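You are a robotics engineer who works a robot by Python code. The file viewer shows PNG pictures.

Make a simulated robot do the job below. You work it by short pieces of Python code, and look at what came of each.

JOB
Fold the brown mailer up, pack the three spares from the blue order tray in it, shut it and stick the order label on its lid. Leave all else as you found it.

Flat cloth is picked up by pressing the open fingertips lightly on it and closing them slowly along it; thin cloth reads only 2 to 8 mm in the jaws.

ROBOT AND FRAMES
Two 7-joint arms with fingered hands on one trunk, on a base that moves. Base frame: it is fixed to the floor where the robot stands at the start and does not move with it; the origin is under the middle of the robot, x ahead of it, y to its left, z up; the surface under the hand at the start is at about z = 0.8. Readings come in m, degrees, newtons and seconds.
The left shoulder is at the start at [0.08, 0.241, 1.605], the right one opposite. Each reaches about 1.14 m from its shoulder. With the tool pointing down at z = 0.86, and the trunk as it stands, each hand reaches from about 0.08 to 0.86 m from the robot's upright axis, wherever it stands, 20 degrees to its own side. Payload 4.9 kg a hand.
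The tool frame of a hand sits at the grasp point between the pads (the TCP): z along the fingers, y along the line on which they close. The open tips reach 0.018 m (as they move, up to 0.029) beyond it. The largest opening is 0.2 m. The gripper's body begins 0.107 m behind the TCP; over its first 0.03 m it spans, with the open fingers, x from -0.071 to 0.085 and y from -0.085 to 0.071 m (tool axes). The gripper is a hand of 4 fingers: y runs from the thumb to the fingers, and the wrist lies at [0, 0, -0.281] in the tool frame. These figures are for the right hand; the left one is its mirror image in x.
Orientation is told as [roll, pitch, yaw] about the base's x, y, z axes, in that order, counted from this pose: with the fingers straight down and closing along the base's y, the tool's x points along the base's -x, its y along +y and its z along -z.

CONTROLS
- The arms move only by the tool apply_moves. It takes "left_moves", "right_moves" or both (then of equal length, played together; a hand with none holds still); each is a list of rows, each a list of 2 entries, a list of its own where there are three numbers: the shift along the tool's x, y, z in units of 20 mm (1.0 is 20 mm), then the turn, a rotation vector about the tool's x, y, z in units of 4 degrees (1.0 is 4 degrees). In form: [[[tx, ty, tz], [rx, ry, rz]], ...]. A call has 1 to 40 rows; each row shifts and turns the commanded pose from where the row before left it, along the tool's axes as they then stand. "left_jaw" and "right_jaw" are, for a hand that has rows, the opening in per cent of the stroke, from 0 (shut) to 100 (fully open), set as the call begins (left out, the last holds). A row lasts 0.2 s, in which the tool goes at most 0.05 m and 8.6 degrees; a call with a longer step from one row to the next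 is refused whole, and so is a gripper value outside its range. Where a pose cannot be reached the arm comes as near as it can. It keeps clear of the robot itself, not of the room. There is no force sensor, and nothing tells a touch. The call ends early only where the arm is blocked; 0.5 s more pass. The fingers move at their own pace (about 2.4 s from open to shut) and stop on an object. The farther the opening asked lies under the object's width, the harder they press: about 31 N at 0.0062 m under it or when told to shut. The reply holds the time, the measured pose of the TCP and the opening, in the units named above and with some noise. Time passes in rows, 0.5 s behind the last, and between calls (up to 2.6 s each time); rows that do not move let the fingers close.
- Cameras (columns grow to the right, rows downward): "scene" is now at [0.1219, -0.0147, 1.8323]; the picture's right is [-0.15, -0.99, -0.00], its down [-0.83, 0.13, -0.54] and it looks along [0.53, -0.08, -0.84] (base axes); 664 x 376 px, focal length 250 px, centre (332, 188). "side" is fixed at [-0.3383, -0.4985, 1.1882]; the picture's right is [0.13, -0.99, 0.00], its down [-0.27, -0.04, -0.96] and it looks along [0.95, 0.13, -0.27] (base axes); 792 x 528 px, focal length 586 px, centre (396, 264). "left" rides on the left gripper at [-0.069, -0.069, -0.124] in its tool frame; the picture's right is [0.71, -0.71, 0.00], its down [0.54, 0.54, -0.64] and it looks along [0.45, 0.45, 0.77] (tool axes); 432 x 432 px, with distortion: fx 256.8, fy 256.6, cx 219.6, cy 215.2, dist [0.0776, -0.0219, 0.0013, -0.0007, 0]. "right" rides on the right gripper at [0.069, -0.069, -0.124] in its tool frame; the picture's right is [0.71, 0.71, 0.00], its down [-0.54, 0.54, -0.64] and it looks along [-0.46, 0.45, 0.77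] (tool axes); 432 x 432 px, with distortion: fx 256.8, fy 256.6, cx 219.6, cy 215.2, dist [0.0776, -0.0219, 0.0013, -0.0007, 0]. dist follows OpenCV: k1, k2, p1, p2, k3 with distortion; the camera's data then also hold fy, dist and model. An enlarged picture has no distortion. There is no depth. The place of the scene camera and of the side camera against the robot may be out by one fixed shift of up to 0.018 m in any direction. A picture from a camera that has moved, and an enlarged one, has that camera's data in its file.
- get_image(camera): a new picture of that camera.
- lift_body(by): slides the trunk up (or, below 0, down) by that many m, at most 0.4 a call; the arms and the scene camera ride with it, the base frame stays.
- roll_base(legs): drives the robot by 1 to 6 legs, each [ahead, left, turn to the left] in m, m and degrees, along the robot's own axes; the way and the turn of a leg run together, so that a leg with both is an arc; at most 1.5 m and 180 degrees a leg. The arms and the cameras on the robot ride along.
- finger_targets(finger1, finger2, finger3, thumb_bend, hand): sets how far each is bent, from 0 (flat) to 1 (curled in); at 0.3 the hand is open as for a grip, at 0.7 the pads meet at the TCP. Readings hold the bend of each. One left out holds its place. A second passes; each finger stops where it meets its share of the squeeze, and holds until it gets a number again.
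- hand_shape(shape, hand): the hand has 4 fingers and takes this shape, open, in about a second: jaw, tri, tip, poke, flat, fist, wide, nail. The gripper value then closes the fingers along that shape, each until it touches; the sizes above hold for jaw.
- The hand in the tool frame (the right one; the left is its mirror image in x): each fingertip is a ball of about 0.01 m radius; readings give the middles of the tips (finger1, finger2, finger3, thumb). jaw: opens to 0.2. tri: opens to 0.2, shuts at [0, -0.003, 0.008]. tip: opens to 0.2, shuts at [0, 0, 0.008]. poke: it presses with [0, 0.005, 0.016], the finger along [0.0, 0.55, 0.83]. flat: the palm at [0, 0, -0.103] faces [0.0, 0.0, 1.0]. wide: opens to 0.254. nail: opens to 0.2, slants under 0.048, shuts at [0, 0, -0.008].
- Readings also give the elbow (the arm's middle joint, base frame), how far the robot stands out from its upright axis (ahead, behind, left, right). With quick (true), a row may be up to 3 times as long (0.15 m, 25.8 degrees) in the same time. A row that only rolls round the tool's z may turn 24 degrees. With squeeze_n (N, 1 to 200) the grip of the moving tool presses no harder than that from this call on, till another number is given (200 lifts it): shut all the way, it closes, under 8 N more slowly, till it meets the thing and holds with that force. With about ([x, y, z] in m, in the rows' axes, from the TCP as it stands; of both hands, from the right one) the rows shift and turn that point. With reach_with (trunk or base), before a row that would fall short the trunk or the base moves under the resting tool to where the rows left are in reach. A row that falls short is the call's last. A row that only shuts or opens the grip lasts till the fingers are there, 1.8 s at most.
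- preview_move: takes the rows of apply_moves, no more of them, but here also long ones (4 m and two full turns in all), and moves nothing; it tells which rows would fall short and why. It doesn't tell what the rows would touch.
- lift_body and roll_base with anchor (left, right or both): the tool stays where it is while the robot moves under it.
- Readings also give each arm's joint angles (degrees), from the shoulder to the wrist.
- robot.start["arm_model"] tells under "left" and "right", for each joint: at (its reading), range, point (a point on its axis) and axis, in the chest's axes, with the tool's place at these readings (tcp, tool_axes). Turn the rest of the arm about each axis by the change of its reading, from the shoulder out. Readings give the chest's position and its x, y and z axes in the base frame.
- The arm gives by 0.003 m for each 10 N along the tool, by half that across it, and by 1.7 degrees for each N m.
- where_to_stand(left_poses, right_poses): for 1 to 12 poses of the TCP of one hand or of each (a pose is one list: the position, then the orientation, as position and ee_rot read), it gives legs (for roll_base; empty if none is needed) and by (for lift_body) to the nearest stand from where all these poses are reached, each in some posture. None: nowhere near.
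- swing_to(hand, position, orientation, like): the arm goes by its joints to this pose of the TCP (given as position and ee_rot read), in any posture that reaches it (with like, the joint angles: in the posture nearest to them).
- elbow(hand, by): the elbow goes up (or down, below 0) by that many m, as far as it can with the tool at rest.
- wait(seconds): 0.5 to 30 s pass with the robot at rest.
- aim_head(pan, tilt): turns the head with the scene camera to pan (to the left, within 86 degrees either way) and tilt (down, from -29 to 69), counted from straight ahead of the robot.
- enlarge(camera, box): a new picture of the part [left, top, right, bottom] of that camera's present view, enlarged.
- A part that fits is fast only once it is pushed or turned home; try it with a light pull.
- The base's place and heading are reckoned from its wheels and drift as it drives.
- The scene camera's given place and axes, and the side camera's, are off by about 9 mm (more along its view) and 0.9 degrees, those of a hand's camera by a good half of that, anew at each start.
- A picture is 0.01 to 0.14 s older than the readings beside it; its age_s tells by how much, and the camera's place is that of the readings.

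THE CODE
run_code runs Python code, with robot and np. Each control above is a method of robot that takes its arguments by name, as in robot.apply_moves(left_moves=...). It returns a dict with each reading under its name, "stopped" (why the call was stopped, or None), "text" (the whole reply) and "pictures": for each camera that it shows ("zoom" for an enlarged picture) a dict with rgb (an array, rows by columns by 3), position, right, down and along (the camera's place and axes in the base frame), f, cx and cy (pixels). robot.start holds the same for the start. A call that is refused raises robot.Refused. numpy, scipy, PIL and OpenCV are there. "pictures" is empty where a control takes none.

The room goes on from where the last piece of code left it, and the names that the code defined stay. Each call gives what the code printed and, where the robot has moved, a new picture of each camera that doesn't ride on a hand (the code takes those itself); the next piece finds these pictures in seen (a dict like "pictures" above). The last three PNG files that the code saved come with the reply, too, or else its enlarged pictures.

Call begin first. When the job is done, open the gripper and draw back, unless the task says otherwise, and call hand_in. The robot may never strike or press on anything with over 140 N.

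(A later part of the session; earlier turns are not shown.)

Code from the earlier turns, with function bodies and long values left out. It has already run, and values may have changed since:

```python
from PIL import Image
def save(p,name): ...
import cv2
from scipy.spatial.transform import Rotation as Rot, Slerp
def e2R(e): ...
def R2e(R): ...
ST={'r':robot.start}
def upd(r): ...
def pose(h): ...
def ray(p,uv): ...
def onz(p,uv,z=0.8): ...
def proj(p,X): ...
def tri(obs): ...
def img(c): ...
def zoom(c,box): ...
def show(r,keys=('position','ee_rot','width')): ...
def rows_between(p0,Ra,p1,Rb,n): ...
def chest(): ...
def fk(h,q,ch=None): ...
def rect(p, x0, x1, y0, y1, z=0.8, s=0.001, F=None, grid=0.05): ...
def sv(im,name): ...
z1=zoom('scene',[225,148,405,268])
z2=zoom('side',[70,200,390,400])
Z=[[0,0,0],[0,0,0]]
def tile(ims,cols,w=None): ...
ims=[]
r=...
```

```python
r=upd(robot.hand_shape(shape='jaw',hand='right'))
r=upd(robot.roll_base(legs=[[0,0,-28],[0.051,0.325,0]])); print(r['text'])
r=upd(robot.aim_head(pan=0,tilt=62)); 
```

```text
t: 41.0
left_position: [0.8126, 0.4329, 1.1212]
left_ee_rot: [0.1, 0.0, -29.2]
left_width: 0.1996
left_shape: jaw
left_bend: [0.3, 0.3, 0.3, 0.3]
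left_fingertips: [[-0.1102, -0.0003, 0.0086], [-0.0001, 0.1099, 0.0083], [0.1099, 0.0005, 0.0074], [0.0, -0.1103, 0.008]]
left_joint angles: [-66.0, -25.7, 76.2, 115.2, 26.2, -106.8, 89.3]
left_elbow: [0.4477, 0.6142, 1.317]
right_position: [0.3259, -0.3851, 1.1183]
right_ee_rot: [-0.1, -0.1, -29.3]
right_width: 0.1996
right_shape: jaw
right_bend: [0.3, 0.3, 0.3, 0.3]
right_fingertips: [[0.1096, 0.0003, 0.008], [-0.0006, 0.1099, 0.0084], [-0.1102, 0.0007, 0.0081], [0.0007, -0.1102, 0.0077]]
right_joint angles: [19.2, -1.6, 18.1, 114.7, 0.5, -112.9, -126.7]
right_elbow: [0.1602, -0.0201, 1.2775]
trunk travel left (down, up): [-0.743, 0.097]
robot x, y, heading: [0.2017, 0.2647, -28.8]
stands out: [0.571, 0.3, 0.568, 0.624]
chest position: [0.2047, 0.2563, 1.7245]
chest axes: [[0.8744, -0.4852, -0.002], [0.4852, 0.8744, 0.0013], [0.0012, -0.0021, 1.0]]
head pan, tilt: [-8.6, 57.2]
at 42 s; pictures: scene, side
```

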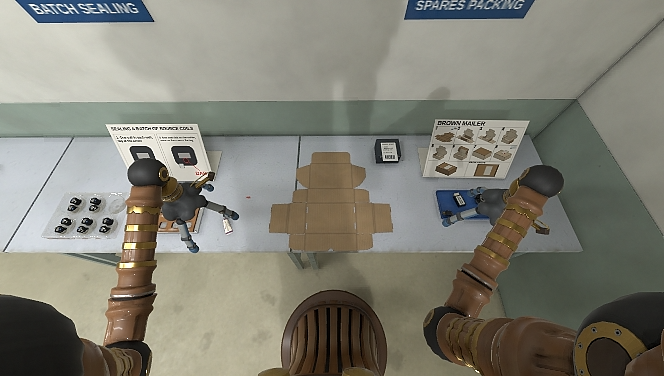

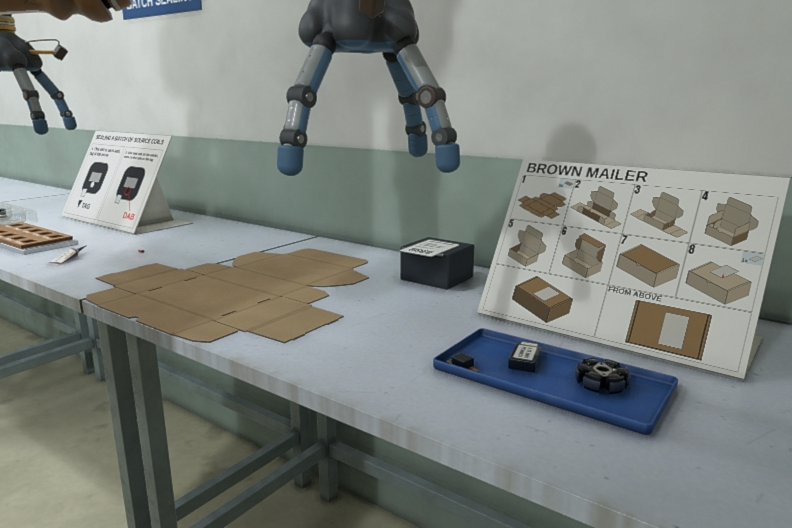

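```python
WO=np.array([0.692,0.003,0.]); WR=Rot.from_euler('z',-28,degrees=True).as_matrix()
def b2w(p): return (np.array(p,float)-WO)@WR
def w2b(p): return np.array(p,float)@WR.T+WO
def pose(h,r=None):
    r=r or ST['r']; return b2w(r[h+'_position']), WR.T@e2R(r[h+'_ee_rot'])
def tips(h,r=None):
    r=r or ST['r']; p,R=pose(h,r); return p+np.array(r[h+'_fingertips'])@R.T
CAL={c:np.zeros(6) for c in ('left','right','scene','side')}
def wcam(p,c):
    q=dict(p); q['cam']=c
    q['raw']=(b2w(p['position']),WR.T@np.stack([p['right'],p['down'],p['along']],1))
    return recal(q)
def recal(q,cal=None):
    q=dict(q); cal=CAL[q['cam']] if cal is None else cal
    o,M=q['raw']; U,_,V=np.linalg.svd(M); M=U@V
    q['position']=o+M@cal[:3]; M=M@Rot.from_rotvec(cal[3:6]).as_matrix()
    q['right'],q['down'],q['along']=M[:,0],M[:,1],M[:,2]
    return q
def img(c): return wcam(robot.get_image(camera=c)['pictures'][c],c)
def zoom(c,box): return wcam(robot.enlarge(camera=c,box=[int(round(b)) for b in box])['pictures']['zoom'],c)
CMD={}
def meas(n=3):
    acc={'left':[],'right':[]}
    for i in range(n):
        r=upd(robot.wait(seconds=0.5))
        for h in acc: acc[h].append(pose(h))
    return {h:(np.mean([a[0] for a in acc[h]],0),Rot.from_matrix(np.array([a[1] for a in acc[h]])).mean().as_matrix(),np.std([a[0] for a in acc[h]],0)) for h in acc}
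def sync(*hs,n=4):
    m=meas(n)
    for h in hs or ('left','right'): CMD[h]=(m[h][0],m[h][1])
    return m
def rep(hs=('left','right')):
    r=ST['r']
    for h in hs:
        p,R=pose(h); e=p-CMD[h][0]; a=np.degrees(Rot.from_matrix(R@CMD[h][1].T).as_rotvec())
        print(h,'p',p,'e',R2e(R).round(1),'err mm',(e*1000).round(1),'deg',a.round(1),'w',r[h+'_width'],'q',r[h+'_joint angles'])
    if r.get('stopped'): print('STOPPED',r['stopped'])
def asR(o): 
    o=np.array(o,float); return o if o.shape==(3,3) else e2R(o)
def row(a,b):
    return [list(map(float,a[1].T@(b[0]-a[0])/0.02)),list(map(float,np.degrees(Rot.from_matrix(a[1].T@b[1]).as_rotvec())/4))]
def interp(a,b,t):
    rv=Rot.from_matrix(a[1].T@b[1]).as_rotvec()
    return (a[0]+(b[0]-a[0])*t, a[1]@Rot.from_rotvec(rv*t).as_matrix())
def dist(a,b): return np.linalg.norm(a[0]-b[0]), np.degrees(Rot.from_matrix(a[1].T@b[1]).magnitude())
def path(L=None,Rr=None,v=0.025,w=6,quiet=False,**kw):
    # L,Rr: lists of waypoints (p,ori or None); equal length if both
    P={h:x for h,x in (('left',L),('right',Rr)) if x is not None}
    n=len(next(iter(P.values()))); cur={h:CMD[h] for h in P}; seq={h:[] for h in P}
    for i in range(n):
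        tg={h:(np.array(P[h][i][0],float),cur[h][1] if P[h][i][1] is None else asR(P[h][i][1])) for h in P}
        k=max(1,*[int(np.ceil(max(dist(cur[h],tg[h])[0]/v,dist(cur[h],tg[h])[1]/w)-1e-6)) for h in P])
        for h in P:
            seq[h]+=[interp(cur[h],tg[h],(j+1)/k) for j in range(k)]; cur[h]=tg[h]
    N=len(next(iter(seq.values())))
    for s in range(0,N,40):
        args=dict(kw) if s==0 else {}
        for h in P:
            ps=[CMD[h]]+seq[h][s:s+40]; args[h+'_moves']=[row(ps[i],ps[i+1]) for i in range(len(ps)-1)]
        r=upd(robot.apply_moves(**args))
        for h in P: CMD[h]=seq[h][min(s+40,N)-1]
        if r['stopped']:
            print(r['text']); sync(*P,n=2); raise RuntimeError('stopped: '+str(r['stopped']))
    if not quiet: rep(tuple(P))
    return r
def go(h,p,o=None,**kw):
    if 'jaw' in kw: kw[h+'_jaw']=kw.pop('jaw')
    return path(**{('L' if h=='left' else 'Rr'):[(p,o)]},**kw)
def gop(h,pts,**kw):
    if 'jaw' in kw: kw[h+'_jaw']=kw.pop('jaw')
    return path(**{('L' if h=='left' else 'Rr'):pts},**kw)
def rel(h,d,**kw): return go(h,CMD[h][0]+np.array(d,float),**kw)
def prev(h,pts):
    ps=[CMD[h]]+[(np.array(p,float),asR(o)) for p,o in pts]
    r=robot.preview_move(**{h+'_moves':[row(ps[i],ps[i+1]) for i in range(len(ps)-1)]}); print(r['text'])
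m=sync(n=6); print(m['left'][2],m['right'][2]); rep()
prev('right',[([-0.05,-0.25,1.0],[0,0,0])])
print(robot.get_image(camera='left').keys())
```

```text
[0. 0. 0.] [0. 0. 0.]
left p [-0.0946  0.4371  1.1199] e [-0.1  0.2 -1.1] err mm [0. 0. 0.] deg [-0.  0. -0.] w 0.1996 q [-66.0, -25.7, 76.2, 115.2, 26.1, -106.7, 89.4]
right p [-0.1421 -0.5111  1.1191] e [-0.1 -0.1 -1.3] err mm [0. 0. 0.] deg [-0. -0. -0.] w 0.1996 q [19.1, -1.6, 18.1, 114.7, 0.5, -113.0, -126.7]
every row is in reach
right fingertips at the last pose, as now bent (base frame): [[0.433, -0.143, 0.993], [0.582, -0.098, 0.993], [0.628, -0.247, 0.993], [0.479, -0.292, 0.993]]
dict_keys(['stopped', 'text', 'taken', 'pictures'])
at 45 s; pictures: scene, side
```

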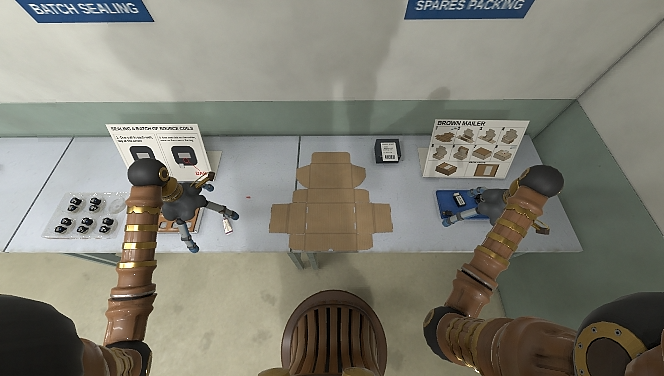

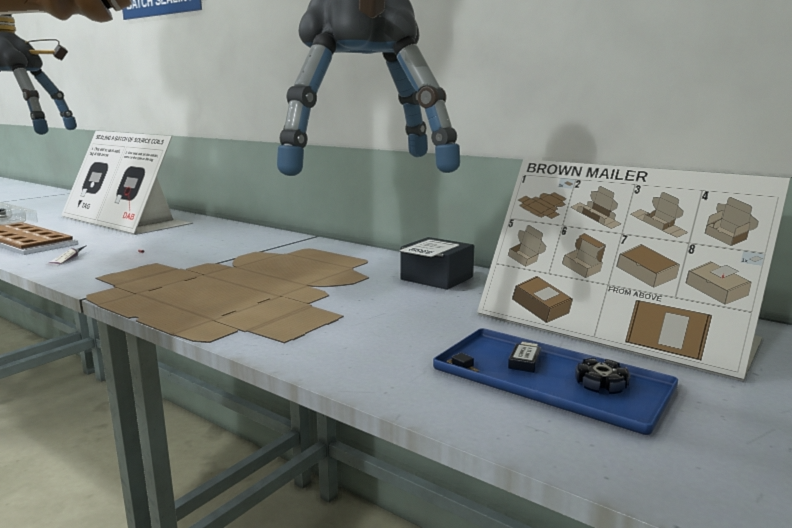

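```python
views=[]
zs=zoom('scene',[245,140,415,265]); zd=zoom('side',[70,200,390,400]); views+= [zs,zd]
def look(h,target,yaw,z,back=0.06,pitch=0):
    R=e2R([0,pitch,yaw]); sx=1 if h=='right' else -1
    d=R@np.array([-0.707*sx,0.707,0]); p=np.array([target[0],target[1],z])-d*back; p[2]=z
    go(h,p,R,v=0.04,w=8); return img(h)
ims=[]
for tg,yaw,z in [((0,-0.08),0,1.05),((0.02,-0.05),45,0.97),((0.02,0.0),90,1.02),((0.1,-0.02),135,0.97),((0.1,-0.1),20,0.95)]:
    v=look('right',tg,yaw,z,back=0.03); views.append(v); ims.append(v)
sv(tile(ims,3),'a.png')
```

```text
right p [-0.0212 -0.0969  1.0528] e [ 0.1  0.3 -0.1] err mm [0.  4.3 2.8] deg [ 0.1  0.3 -0.1] w 0.1996 q [-7.0, 3.2, -12.6, 100.2, 0.8, -103.3, -71.2]
right p [ 0.0212 -0.0808  0.9722] e [ 0.1  0.3 45.3] err mm [ 1.2 -0.8  2.2] deg [-0.1  0.3  0.3] w 0.1996 q [-5.9, 9.1, -15.9, 82.0, 2.5, -90.8, -114.5]
right p [ 0.0415 -0.0207  1.0203] e [ 0.2  0.3 89.8] err mm [0.3 0.5 0.3] deg [-0.3  0.2 -0.2] w 0.1996 q [-6.6, 14.8, -22.8, 82.1, 5.6, -95.9, -151.6]
right p [ 0.1307 -0.0232  0.9711] e [  0.1   0.2 135. ] err mm [ 0.7 -3.2  1.1] deg [-0.2 -0.1 -0. ] w 0.1996 q [12.4, 54.3, -100.8, 56.8, 62.8, -63.5, -171.6]
right p [ 0.0878 -0.1292  0.9506] e [ 0.1 -0.1 19.6] err mm [ 0.5 -2.   0.6] deg [ 0.1 -0.1 -0.4] w 0.1996 q [33.6, 39.6, -91.1, 69.5, 41.5, -73.4, -66.9]
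at 57 s; pictures: scene, side, a.png
```

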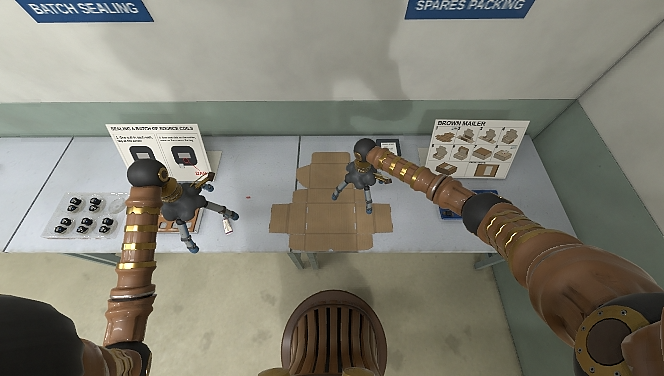

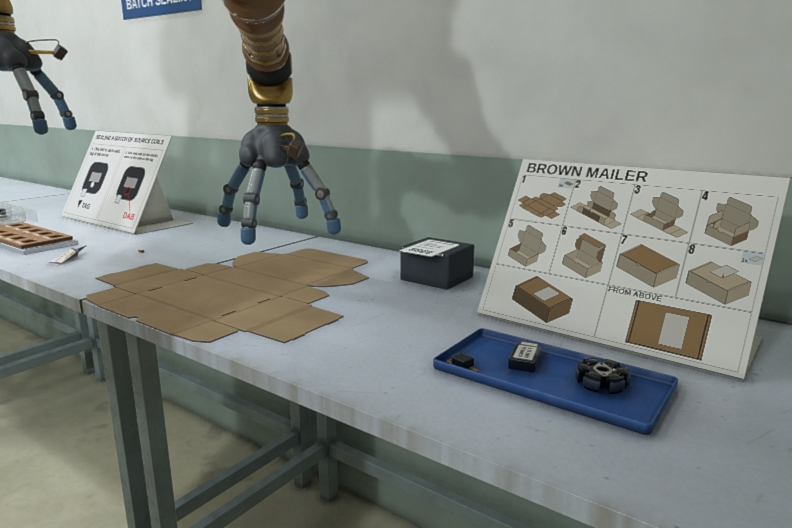

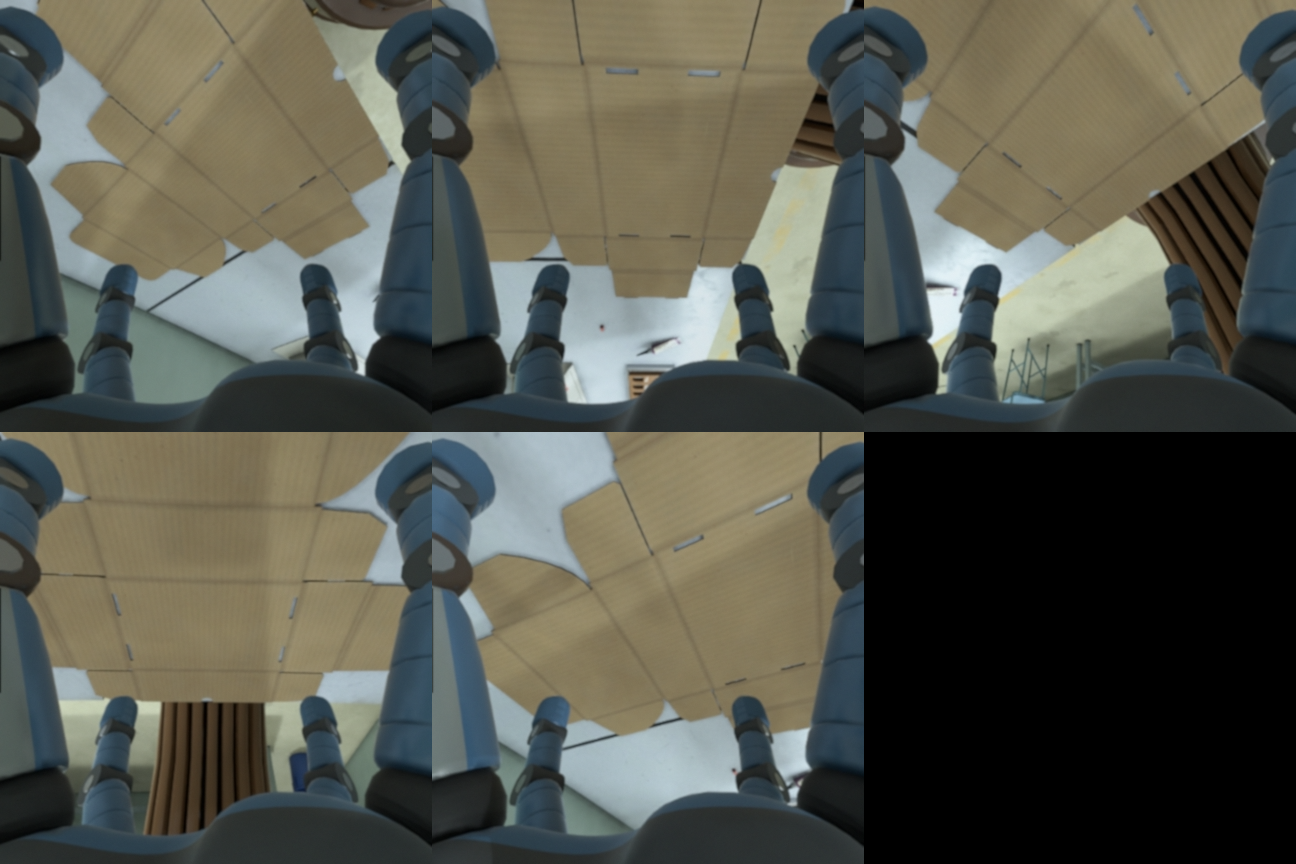

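```python
ims=[]
v=look('right',(0.05,-0.05),-45,1.03,back=0.05); views.append(v); ims.append(v)
go('right',[-0.05,-0.42,1.05],[0,0,0],v=0.04,w=8)
for tg,yaw,z in [((0.0,0.08),-90,1.05),((0.02,0.05),-135,0.98),((0.02,0.0),-180,1.02),((0.1,0.08),-110,0.96),((0.12,0.0),-45,1.0)]:
    v=look('left',tg,yaw,z,back=0.03); views.append(v); ims.append(v)
sv(tile(ims,3),'a.png')
go('left',[-0.05,0.42,1.05],[0,0,-90],v=0.04,w=8)
```

```text
right p [ 0.0018 -0.0505  1.0304] e [  0.   -0.1 -45.3] err mm [ 1.8 -0.5  0.4] deg [-0.1 -0.1 -0.3] w 0.1996 q [38.5, 23.7, -82.8, 91.8, 23.5, -94.3, -0.3]
right p [-0.0489 -0.4189  1.0498] e [-0.1  0.1 -0.1] err mm [ 1.1  1.1 -0.2] deg [-0.1  0.1 -0.1] w 0.1996 q [87.3, 48.2, -112.0, 102.3, 44.2, -82.6, -64.4]
left p [-0.0221  0.061   1.0524] e [  0.2  -0.1 -89.9] err mm [-0.9  2.2  2.4] deg [-0.1 -0.2  0.1] w 0.1996 q [-89.5, 9.2, 77.0, 100.5, -9.1, -102.0, 11.8]
left p [-0.01    0.0521  0.9806] e [   0.3    0.2 -135. ] err mm [-0.   2.1  0.6] deg [-0.1 -0.4 -0. ] w 0.1996 q [-78.2, 8.6, 65.0, 88.8, -7.8, -92.0, -31.0]
left p [-0.0009  0.0236  1.0208] e [ -0.2   0.1 180. ] err mm [0.3 2.4 0.8] deg [ 0.2 -0.1  0. ] w 0.1996 q [-71.2, 11.1, 55.9, 91.1, -9.3, -97.1, -74.5]
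left p [0.073  0.0671 0.961 ] e [   0.2    0.2 -109.6] err mm [ 0.2 -0.2  1. ] deg [ 0.1 -0.3  0.4] w 0.1996 q [-61.8, 25.5, 69.8, 73.6, -23.9, -83.0, -21.8]
left p [ 0.1205 -0.0302  0.9968] e [  0.1  -0.3 -44.8] err mm [ 0.5 -0.2 -3.2] deg [-0.1 -0.3  0.2] w 0.1996 q [-59.6, 42.4, 78.1, 62.7, -42.2, -77.1, 42.9]
left p [-0.0498  0.4213  1.0457] e [  0.3  -0.1 -90.2] err mm [ 0.2  1.3 -4.3] deg [-0.1 -0.3 -0.2] w 0.1996 q [-61.4, 4.6, 90.8, 102.6, -4.3, -102.2, -29.4]
at 77 s; pictures: scene, side, a.png
```

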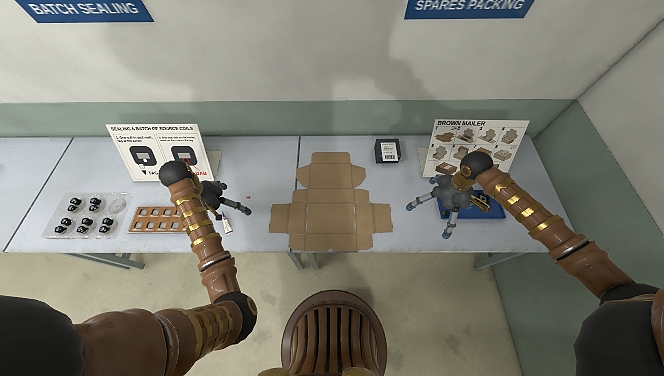

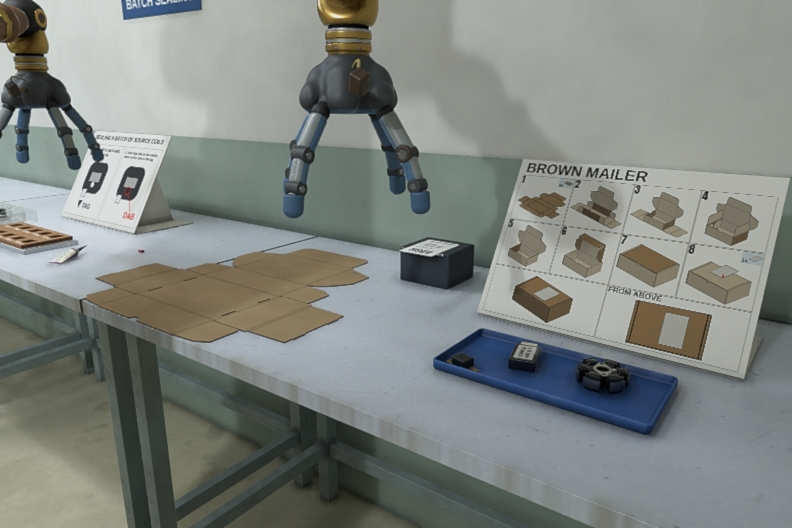

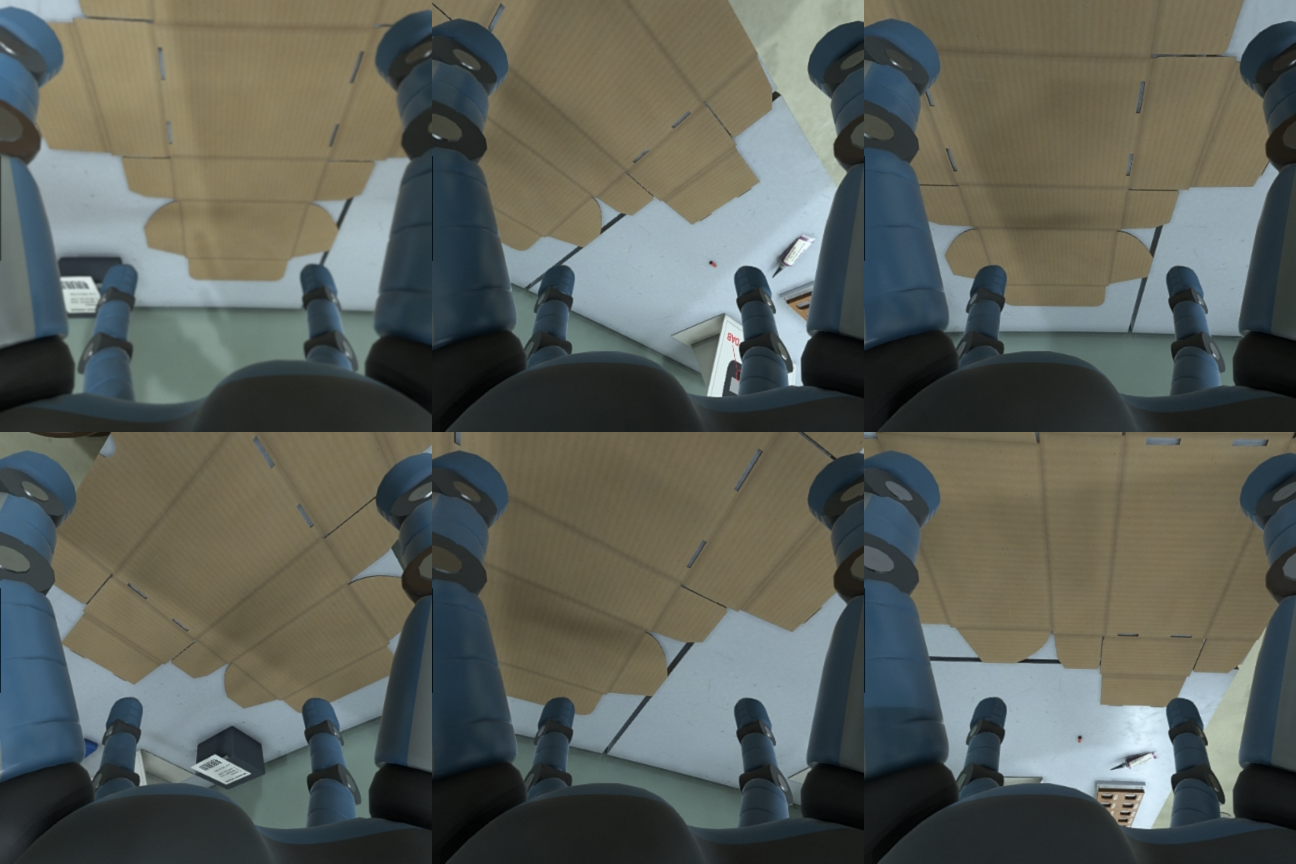

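```python
from scipy.optimize import least_squares
hm=np.zeros((432,432),'uint8')
cv2.fillPoly(hm,[np.array([(82,2),(368,2),(368,90),(396,120),(392,170),(378,255),(62,255),(50,170),(62,120),(82,90)])],255)
X0,X1,Y0,Y1,S=-0.20,0.44,-0.32,0.32,0.001
def brown(p):
    a=np.asarray(p['rgb']).astype('float32'); return (a[...,0]-a[...,2])/(a.sum(2)+1)
def rectf(p,f,z,x0=X0,x1=X1,y0=Y0,y1=Y1,s=S):
    xs=x1-s*np.arange(int(round((x1-x0)/s))); ys=y1-s*np.arange(int(round((y1-y0)/s)))
    X,Y=np.meshgrid(xs,ys,indexing='ij'); P=np.stack([X.ravel(),Y.ravel(),np.full(X.size,z)],1)
    uv=proj(p,P); c=(P-p['position'])@p['along']; d=np.linalg.norm(P-p['position'],axis=1); uv[c/d<0.5]=-100
    uv=uv.reshape(X.shape+(2,)).astype('float32')
    return cv2.remap(f,uv[...,0],uv[...,1],cv2.INTER_LINEAR)
ZT=0.803
ims=[rect(v,X0,X1,Y0,Y1,z=ZT,s=0.0016) for v in views]
sv(tile(ims[:12],4),'a.png')
```

```text
at 77 s; pictures: a.png
```

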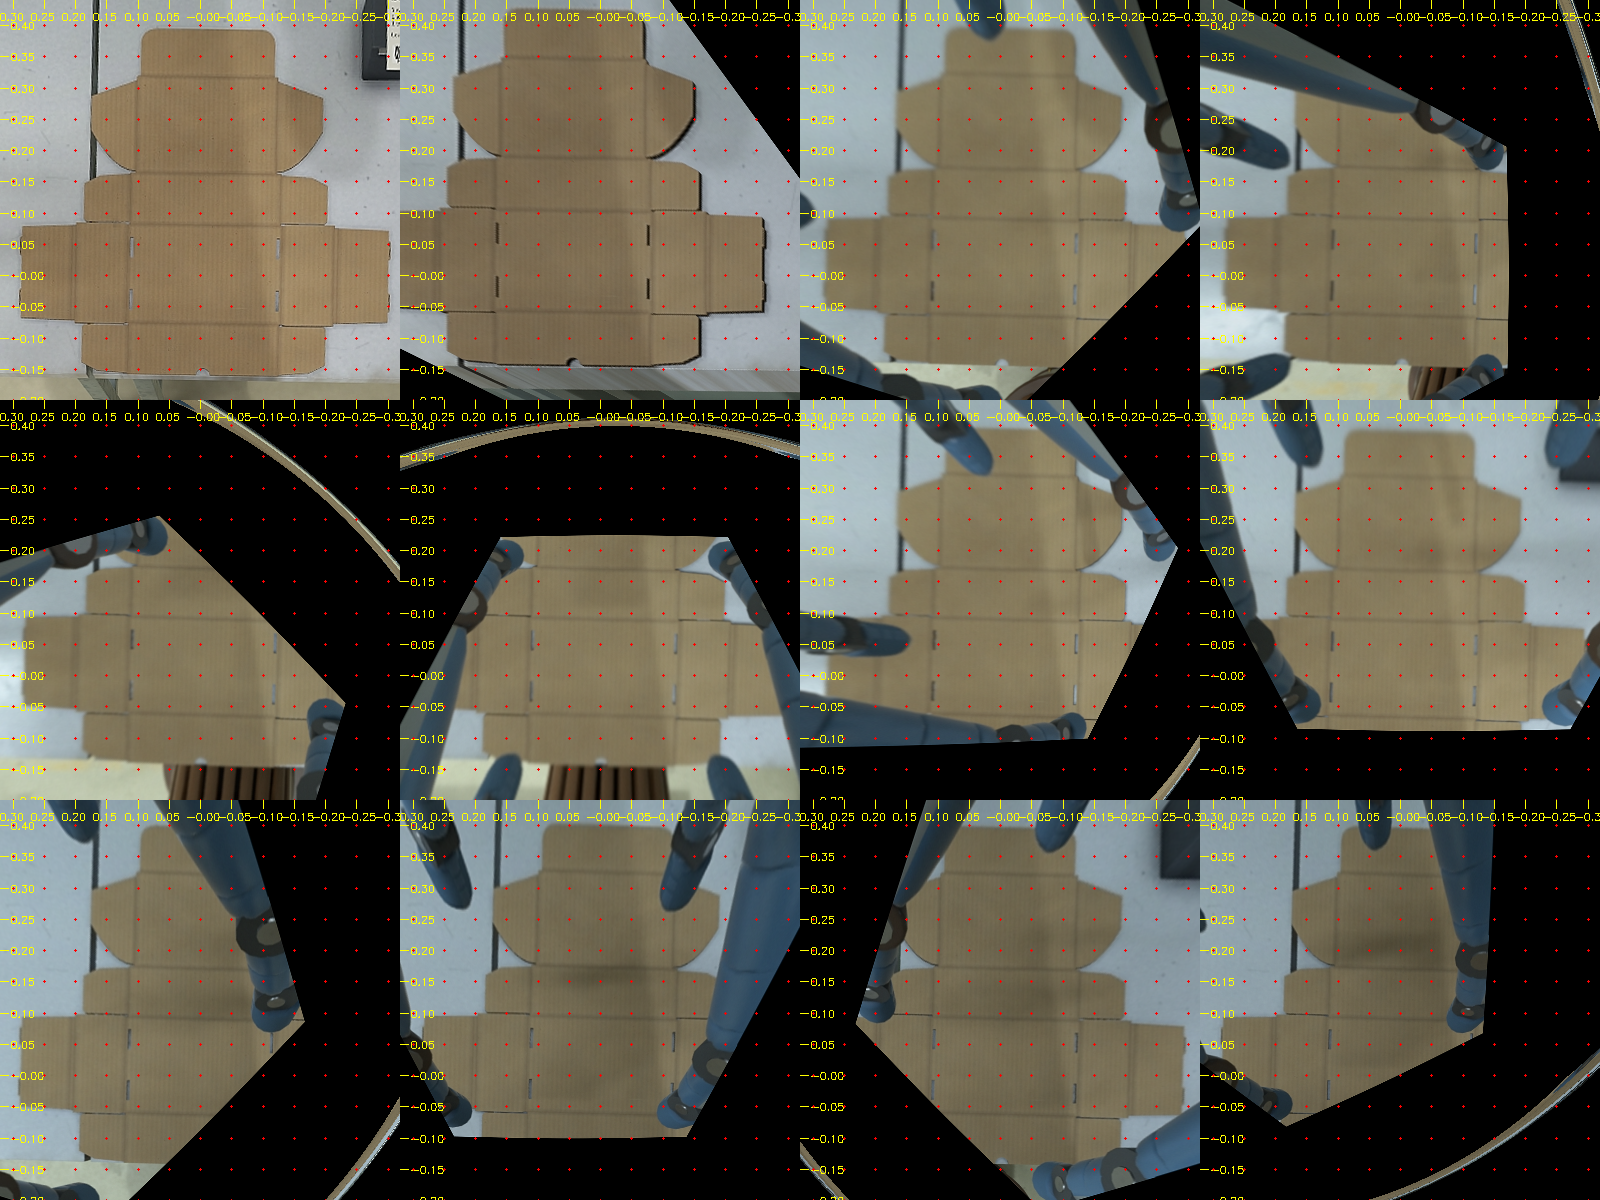

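```python
def feat(v):
    b=brown(v); f=rectf(v,b,ZT)
    m=rectf(v,(hm if v['cam'] in('left','right') else np.full(b.shape,255,'uint8')),ZT)>250
    m[int((X1+0.13)/S):]=False
    f=np.clip(f/np.percentile(f[m],75),0.15,0.85)
    return cv2.GaussianBlur(f.astype('float32'),(0,0),1.2),m
FM=[feat(v) for v in views]
ref,mr=FM[0]
cs=cv2.goodFeaturesToTrack(cv2.GaussianBlur(ref,(0,0),2),70,0.08,14,mask=cv2.erode(mr.astype('uint8'),np.ones((31,31),'uint8')),blockSize=15).reshape(-1,2).astype(int)
def px2w(u,v): return np.array([X1-v*S,Y1-u*S,ZT])
obs=[]
for k,(v,(f,m)) in enumerate(zip(views,FM)):
    off={'side':(-48,-22),'scene':(0,0)}.get(v['cam'],(0,-8)); sr=20 if v['cam']=='side' else 14; hw=16
    n=0
    for j,(u0,v0) in enumerate(cs):
        u,w_=u0+off[0],v0+off[1]
        if min(u0,v0)<hw or min(u,w_)<hw+sr or max(u,w_,u0,v0)>=640-hw-sr: continue
        T=ref[v0-hw:v0+hw+1,u0-hw:u0+hw+1]; W=f[w_-hw-sr:w_+hw+sr+1,u-hw-sr:u+hw+sr+1]
        c=cv2.matchTemplate(W,T,cv2.TM_CCOEFF_NORMED); iy,ix=np.unravel_index(c.argmax(),c.shape)
        if c.max()<0.85 or min(iy,ix)==0 or max(iy,ix)==2*sr: continue
        uu,vv=u+ix-sr,w_+iy-sr
        if not m[vv-hw:vv+hw+1,uu-hw:uu+hw+1].all(): continue
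        dx=0.5*(c[iy,ix-1]-c[iy,ix+1])/(c[iy,ix-1]-2*c[iy,ix]+c[iy,ix+1]); dy=0.5*(c[iy-1,ix]-c[iy+1,ix])/(c[iy-1,ix]-2*c[iy,ix]+c[iy+1,ix])
        obs.append((k,j,proj(v,px2w(uu+dx,vv+dy))[0])); n+=1
    print(k,v['cam'],n,end='; ')
cams=['left','right','scene','side']; nv=len(views); P0=np.array([px2w(*c)[:2] for c in cs])
byv={k:([o[1] for o in obs if o[0]==k],np.array([o[2] for o in obs if o[0]==k])) for k in range(nv)}
def res(x,full=True):
    out=[]; z=x[24]; P=x[25:25+2*len(cs)].reshape(-1,2); D=x[25+2*len(cs):].reshape(nv,6)
    for k,v in enumerate(views):
        if len(byv[k][0])==0: continue
        i=cams.index(v['cam']); q=recal(v,x[6*i:6*i+6]+D[k])
        X=np.c_[P[byv[k][0]],np.full(len(byv[k][0]),z)]
        out.append(((proj(q,X)-byv[k][1])/1.0).ravel())
    if not full: return out
    sig=np.r_[[0.004]*3,[0.007]*3,[0.004]*3,[0.007]*3,[0.012]*3,[0.015]*3,[0.025]*3,[0.03]*3]
    out+= [x[:24]/sig,(D/np.r_[[0.0014]*3,[0.002]*3]).ravel(),(P-P0).ravel()/0.05]
    return np.concatenate(out)
x0=np.r_[np.zeros(24),ZT,P0.ravel(),np.zeros(6*nv)]
sol=least_squares(res,x0,loss='soft_l1',f_scale=1.5,x_scale=0.005,max_nfev=60)
x=sol.x; print('z',x[24])
for i,c in enumerate(cams): print(c,x[6*i:6*i+3]*1000,np.degrees(x[6*i+3:6*i+6]))
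print([round(float(np.sqrt((o**2).mean())),2) for o in res(x,False)])
```

```text
0 scene 35; 1 side 21; 2 right 21; 3 right 10; 4 right 13; 5 right 13; 6 right 9; 7 right 20; 8 left 18; 9 left 14; 10 left 16; 11 left 11; 12 left 16; z 0.8008474102513755
left [-1.7561 -1.7648 -4.7437] [ 0.1723  0.043  -0.1233]
right [-0.0664 -1.487  -0.7581] [-0.3585  0.186  -0.0271]
scene [ 0.1774 -9.0604 31.6286] [-0.195  -0.0488  0.5505]
side [-7.7024 10.2457 15.2522] [-0.2137  1.1166  0.086 ]
[0.3, 0.88, 0.38, 0.42, 0.39, 0.27, 0.67, 0.3, 0.29, 0.3, 0.44, 0.42, 0.53]
at 77 s; pictures: none, as the robot has not moved
```

```python
for i,c in enumerate(cams): CAL[c]=x[6*i:6*i+6].copy()
ZT=0.801
za=zoom('scene',[262,190,402,260]); zb=zoom('scene',[272,146,392,210])
sv(rect(za,-0.17,0.2,-0.31,0.31,z=ZT,s=0.0005),'a.png')
sv(rect(zb,0.07,0.42,-0.25,0.25,z=ZT,s=0.0005),'b.png')
```

```text
at 77 s; pictures: a.png, b.png
```

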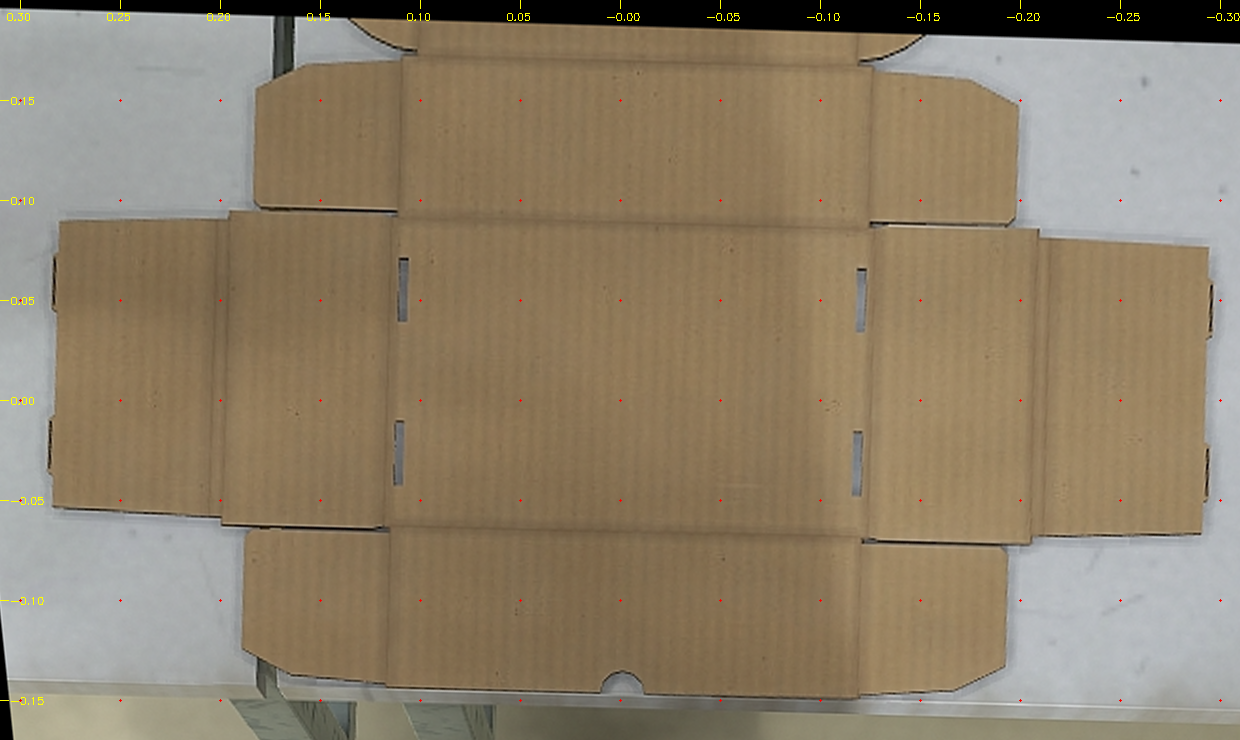

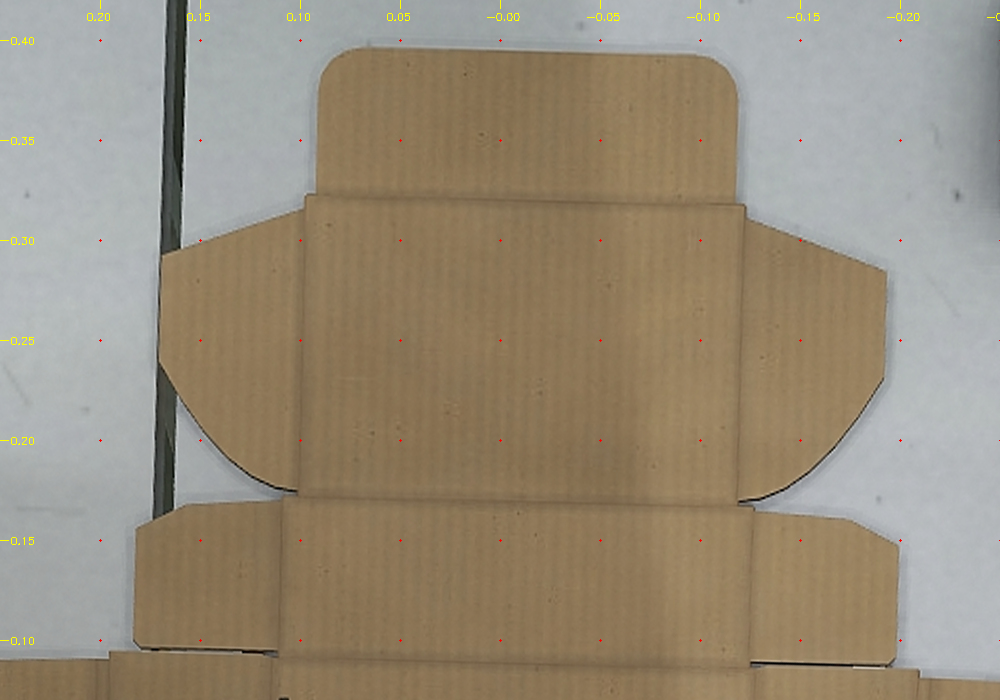

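```python
save(zoom('side',[235,285,355,365]),'a.png')
save(zoom('side',[270,230,390,310]),'b.png')
save(zoom('side',[380,215,500,295]),'c.png')
```

```text
at 77 s; pictures: a.png, b.png, c.png
```

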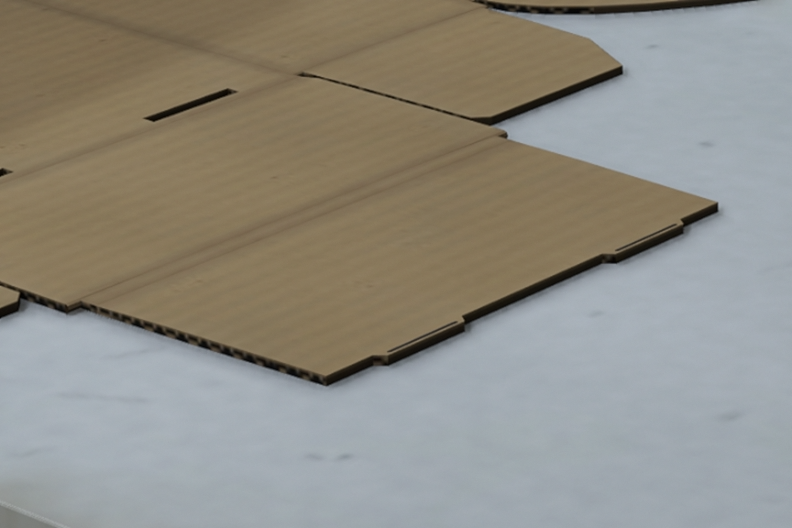

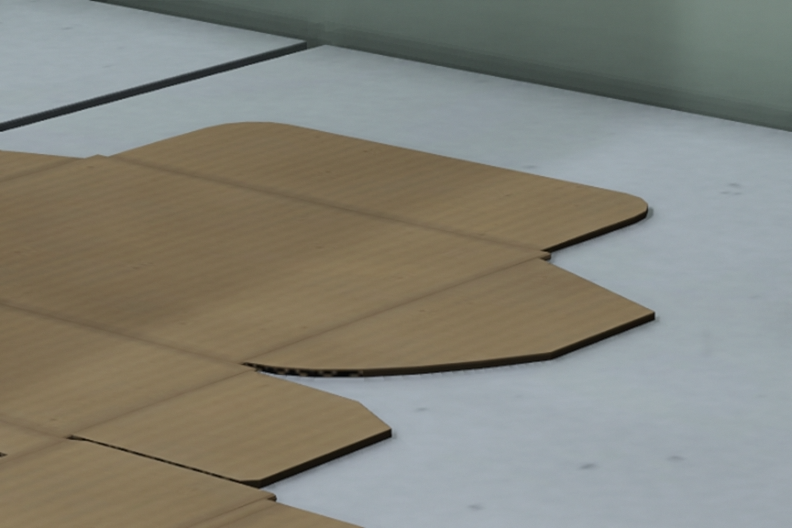

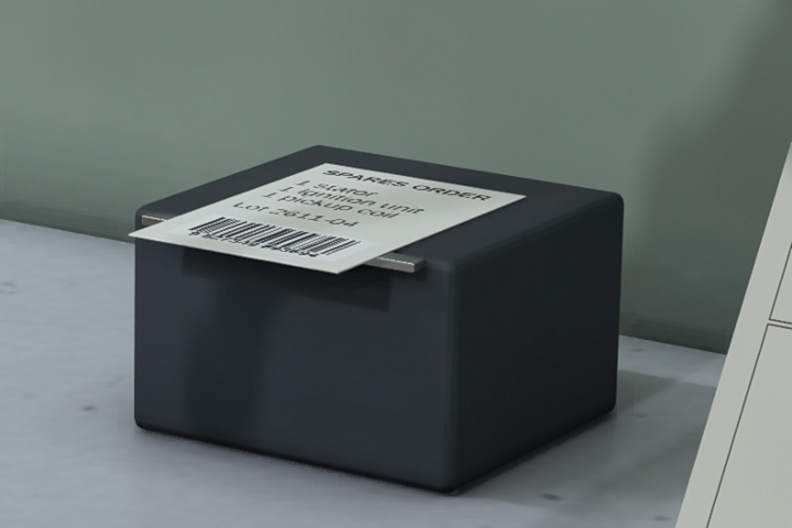

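```python
def ft(h,**kw):
    r=upd(robot.finger_targets(hand=h,**kw)); return r
def shape(h,s): return upd(robot.hand_shape(shape=s,hand=h))
def jaw(h,j,n=2,**kw): return upd(robot.apply_moves(**{h+'_moves':[Z]*n,h+'_jaw':j},**kw))
def pf(h): r=ST['r']; print(r[h+'_shape'],r[h+'_bend'],r[h+'_fingertips'],r[h+'_width'])
ft('right',finger1=0,finger3=0,thumb_bend=0,finger2=0); ft('right',finger2=0); pf('right')
ims=[]
for b in (0.1,0.2,0.4,0.6,0.7,0.8,0.9,1.0):
    r=ft('right',finger2=b); r=upd(robot.wait(seconds=0.5)); print(b,r['right_bend'][1],r['right_fingertips'][1])
    if b>0.65: ims.append(zoom('side',[250,80,460,220]))
shape('right','nail'); jaw('right',23,8); pf('right'); ims.append(zoom('side',[250,80,460,220]))
ft('right',finger1=0.4); upd(robot.wait(seconds=1)); pf('right'); ims.append(zoom('side',[250,80,460,220]))
sv(tile(ims,3,520),'a.png')
```

```text
fingers [0.08, 0.1, 0.08, 0.0] [[0.1388, -0.0003, -0.0098], [-0.0001, 0.1389, -0.0102], [-0.1392, 0.0004, -0.01], [-0.0006, -0.1423, -0.0139]] 0.1837
0.1 0.1 [-0.0001, 0.1389, -0.0102]
0.2 0.2 [0.0, 0.1266, -0.0009]
0.4 0.4 [-0.0006, 0.0845, 0.0082]
0.6 0.6 [0.0001, 0.036, 0.0074]
0.7 0.7 [0.0002, 0.0099, 0.0081]
0.8 0.8 [-0.0005, -0.0093, -0.0095]
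0.9 0.9 [0.0008, -0.0215, -0.0349]
1.0 1.0 [-0.0003, -0.0254, -0.0568]
nail [0.0, 0.66, 0.0, 0.56] [[0.1452, 0.0, -0.0133], [-0.0005, 0.0325, -0.0084], [-0.1462, -0.0004, -0.0129], [-0.0003, -0.0335, -0.0079]] 0.0471
fingers [0.38, 0.66, 0.0, 0.56] [[0.091, 0.0002, 0.0093], [-0.0005, 0.0325, -0.0084], [-0.1462, -0.0004, -0.0129], [-0.0003, -0.0335, -0.0079]] 0.0824
at 100 s; pictures: scene, side, a.png
```

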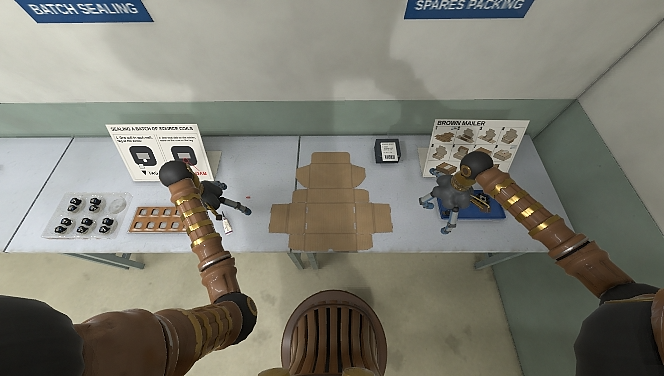

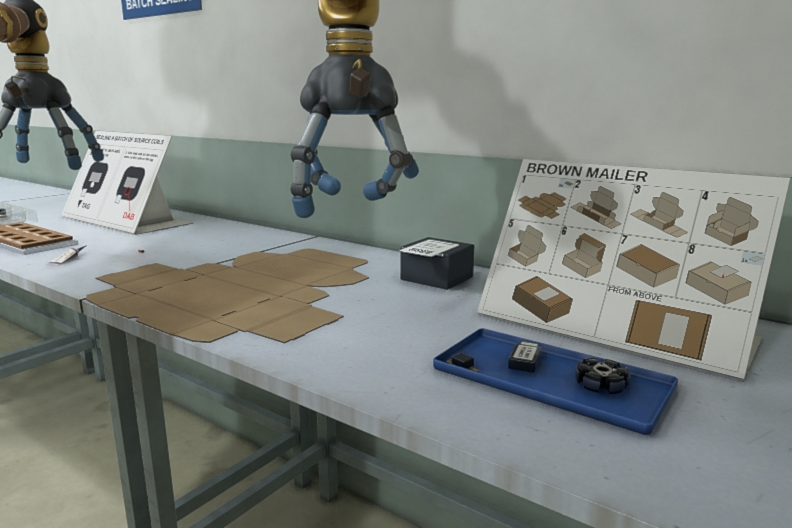

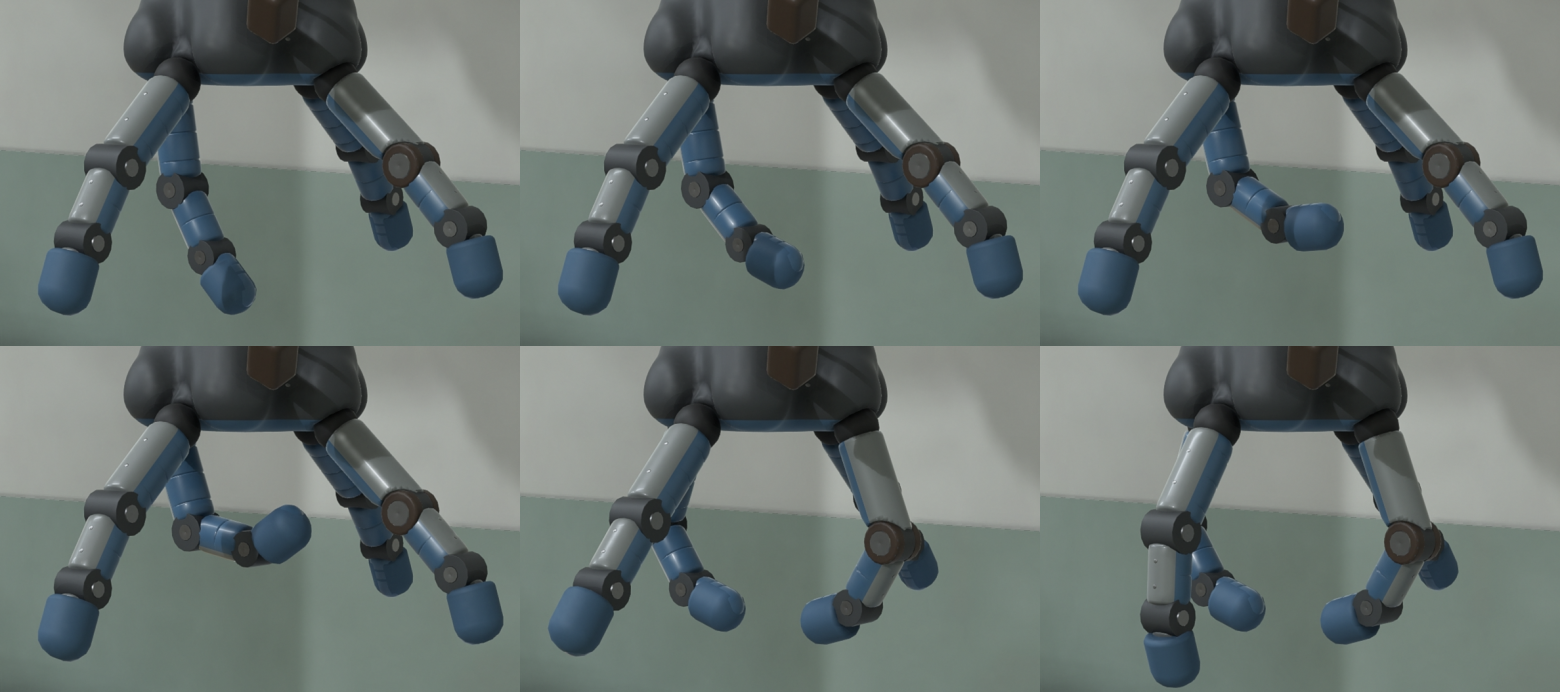

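```python
TZ=0.7985
BX={'o':np.array([0.011,-0.0045]),'yaw':-1.3}
def BR(): return Rot.from_euler('z',BX['yaw'],degrees=True).as_matrix()
def B(x,y,z): return BR()@np.array([x,y,z],float)+np.r_[BX['o'],TZ]
def toB(p): return (np.array(p)-np.r_[BX['o'],TZ])@BR()
def eB(r,p,y): return BR()@e2R([r,p,y])
def at(X,R,q): return (np.array(X,float)-R@np.array(q,float),R)
def tb(h): print(h,'tips B mm',(toB(tips(h))*1000).round(1).tolist(),ST['r'][h+'_bend'])
def szoom(P,half=0.08,cam='side'):
    v=img(cam); uv=proj(v,P)[0]; d=np.linalg.norm(np.array(P)-v['position']); H,W=v['rgb'].shape[:2]
    hw=half/d*v['f']; hh=hw*H/W
    l=np.clip(uv[0]-hw,0,W-2*hw); t=np.clip(uv[1]-hh,0,H-2*hh)
    return zoom(cam,[l,t,l+2*hw,t+2*hh])
shape('right','nail'); jaw('right',23,6)
gop('left',[(B(0,0.2,0.2),eB(0,0,-135)),(B(0,0.05,0.1),eB(0,0,-180)),(B(0,0.05,0.03),None)],jaw=40,v=0.04,w=8); tb('left')
ims=[szoom(B(0,0.05,0.02))]
for zz in (0.023,0.020,0.017):
    go('left',B(0,0.05,zz),v=0.004); tb('left'); ims.append(szoom(B(0,0.05,0.02)))
sv(tile(ims,2),'a.png')
```

```text
left p [0.0123 0.045  0.8262] e [ -0.1   0.3 178.8] err mm [ 0.2 -0.5 -2.3] deg [ 0.1 -0.3  0.1] w 0.0793 q [-58.9, 20.8, 63.6, 54.5, -20.6, -65.1, -84.5]
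left tips B mm [[-48.2, 49.2, 19.5], [0.8, 0.6, 19.1], [49.2, 49.3, 20.1], [0.7, 100.1, 19.9]] [0.54, 0.54, 0.54, 0.54]
left p [0.0142 0.0462 0.8212] e [  0.    0.1 178.9] err mm [ 2.1  0.7 -0.3] deg [-0.  -0.1  0.2] w 0.0798 q [-57.4, 21.5, 63.3, 53.1, -21.0, -64.5, -85.1]
left tips B mm [[-47.5, 50.5, 14.9], [0.7, 1.6, 15.1], [51.0, 50.6, 14.9], [2.4, 101.3, 14.8]] [0.54, 0.54, 0.54, 0.54]
left p [0.0143 0.0455 0.8213] e [ -0.1  -0.1 178.7] err mm [2.2 0.1 2.8] deg [ 0.1  0.1 -0. ] w 0.0816 q [-56.8, 21.7, 63.1, 52.6, -21.3, -64.4, -85.3]
left tips B mm [[-49.3, 49.6, 15.3], [2.1, 0.5, 15.0], [51.1, 50.3, 15.5], [2.6, 100.7, 15.0]] [0.54, 0.54, 0.54, 0.54]
left p [0.0136 0.0437 0.8212] e [ -0.1  -0.1 178.7] err mm [ 1.4 -1.8  5.7] deg [ 0.1  0.1 -0. ] w 0.0815 q [-56.5, 21.9, 62.9, 52.2, -21.6, -64.3, -85.2]
left tips B mm [[-49.9, 47.7, 15.2], [1.0, -0.7, 15.2], [50.9, 49.2, 14.7], [2.0, 98.8, 14.9]] [0.54, 0.54, 0.54, 0.54]
at 110 s; pictures: scene, side, a.png
```

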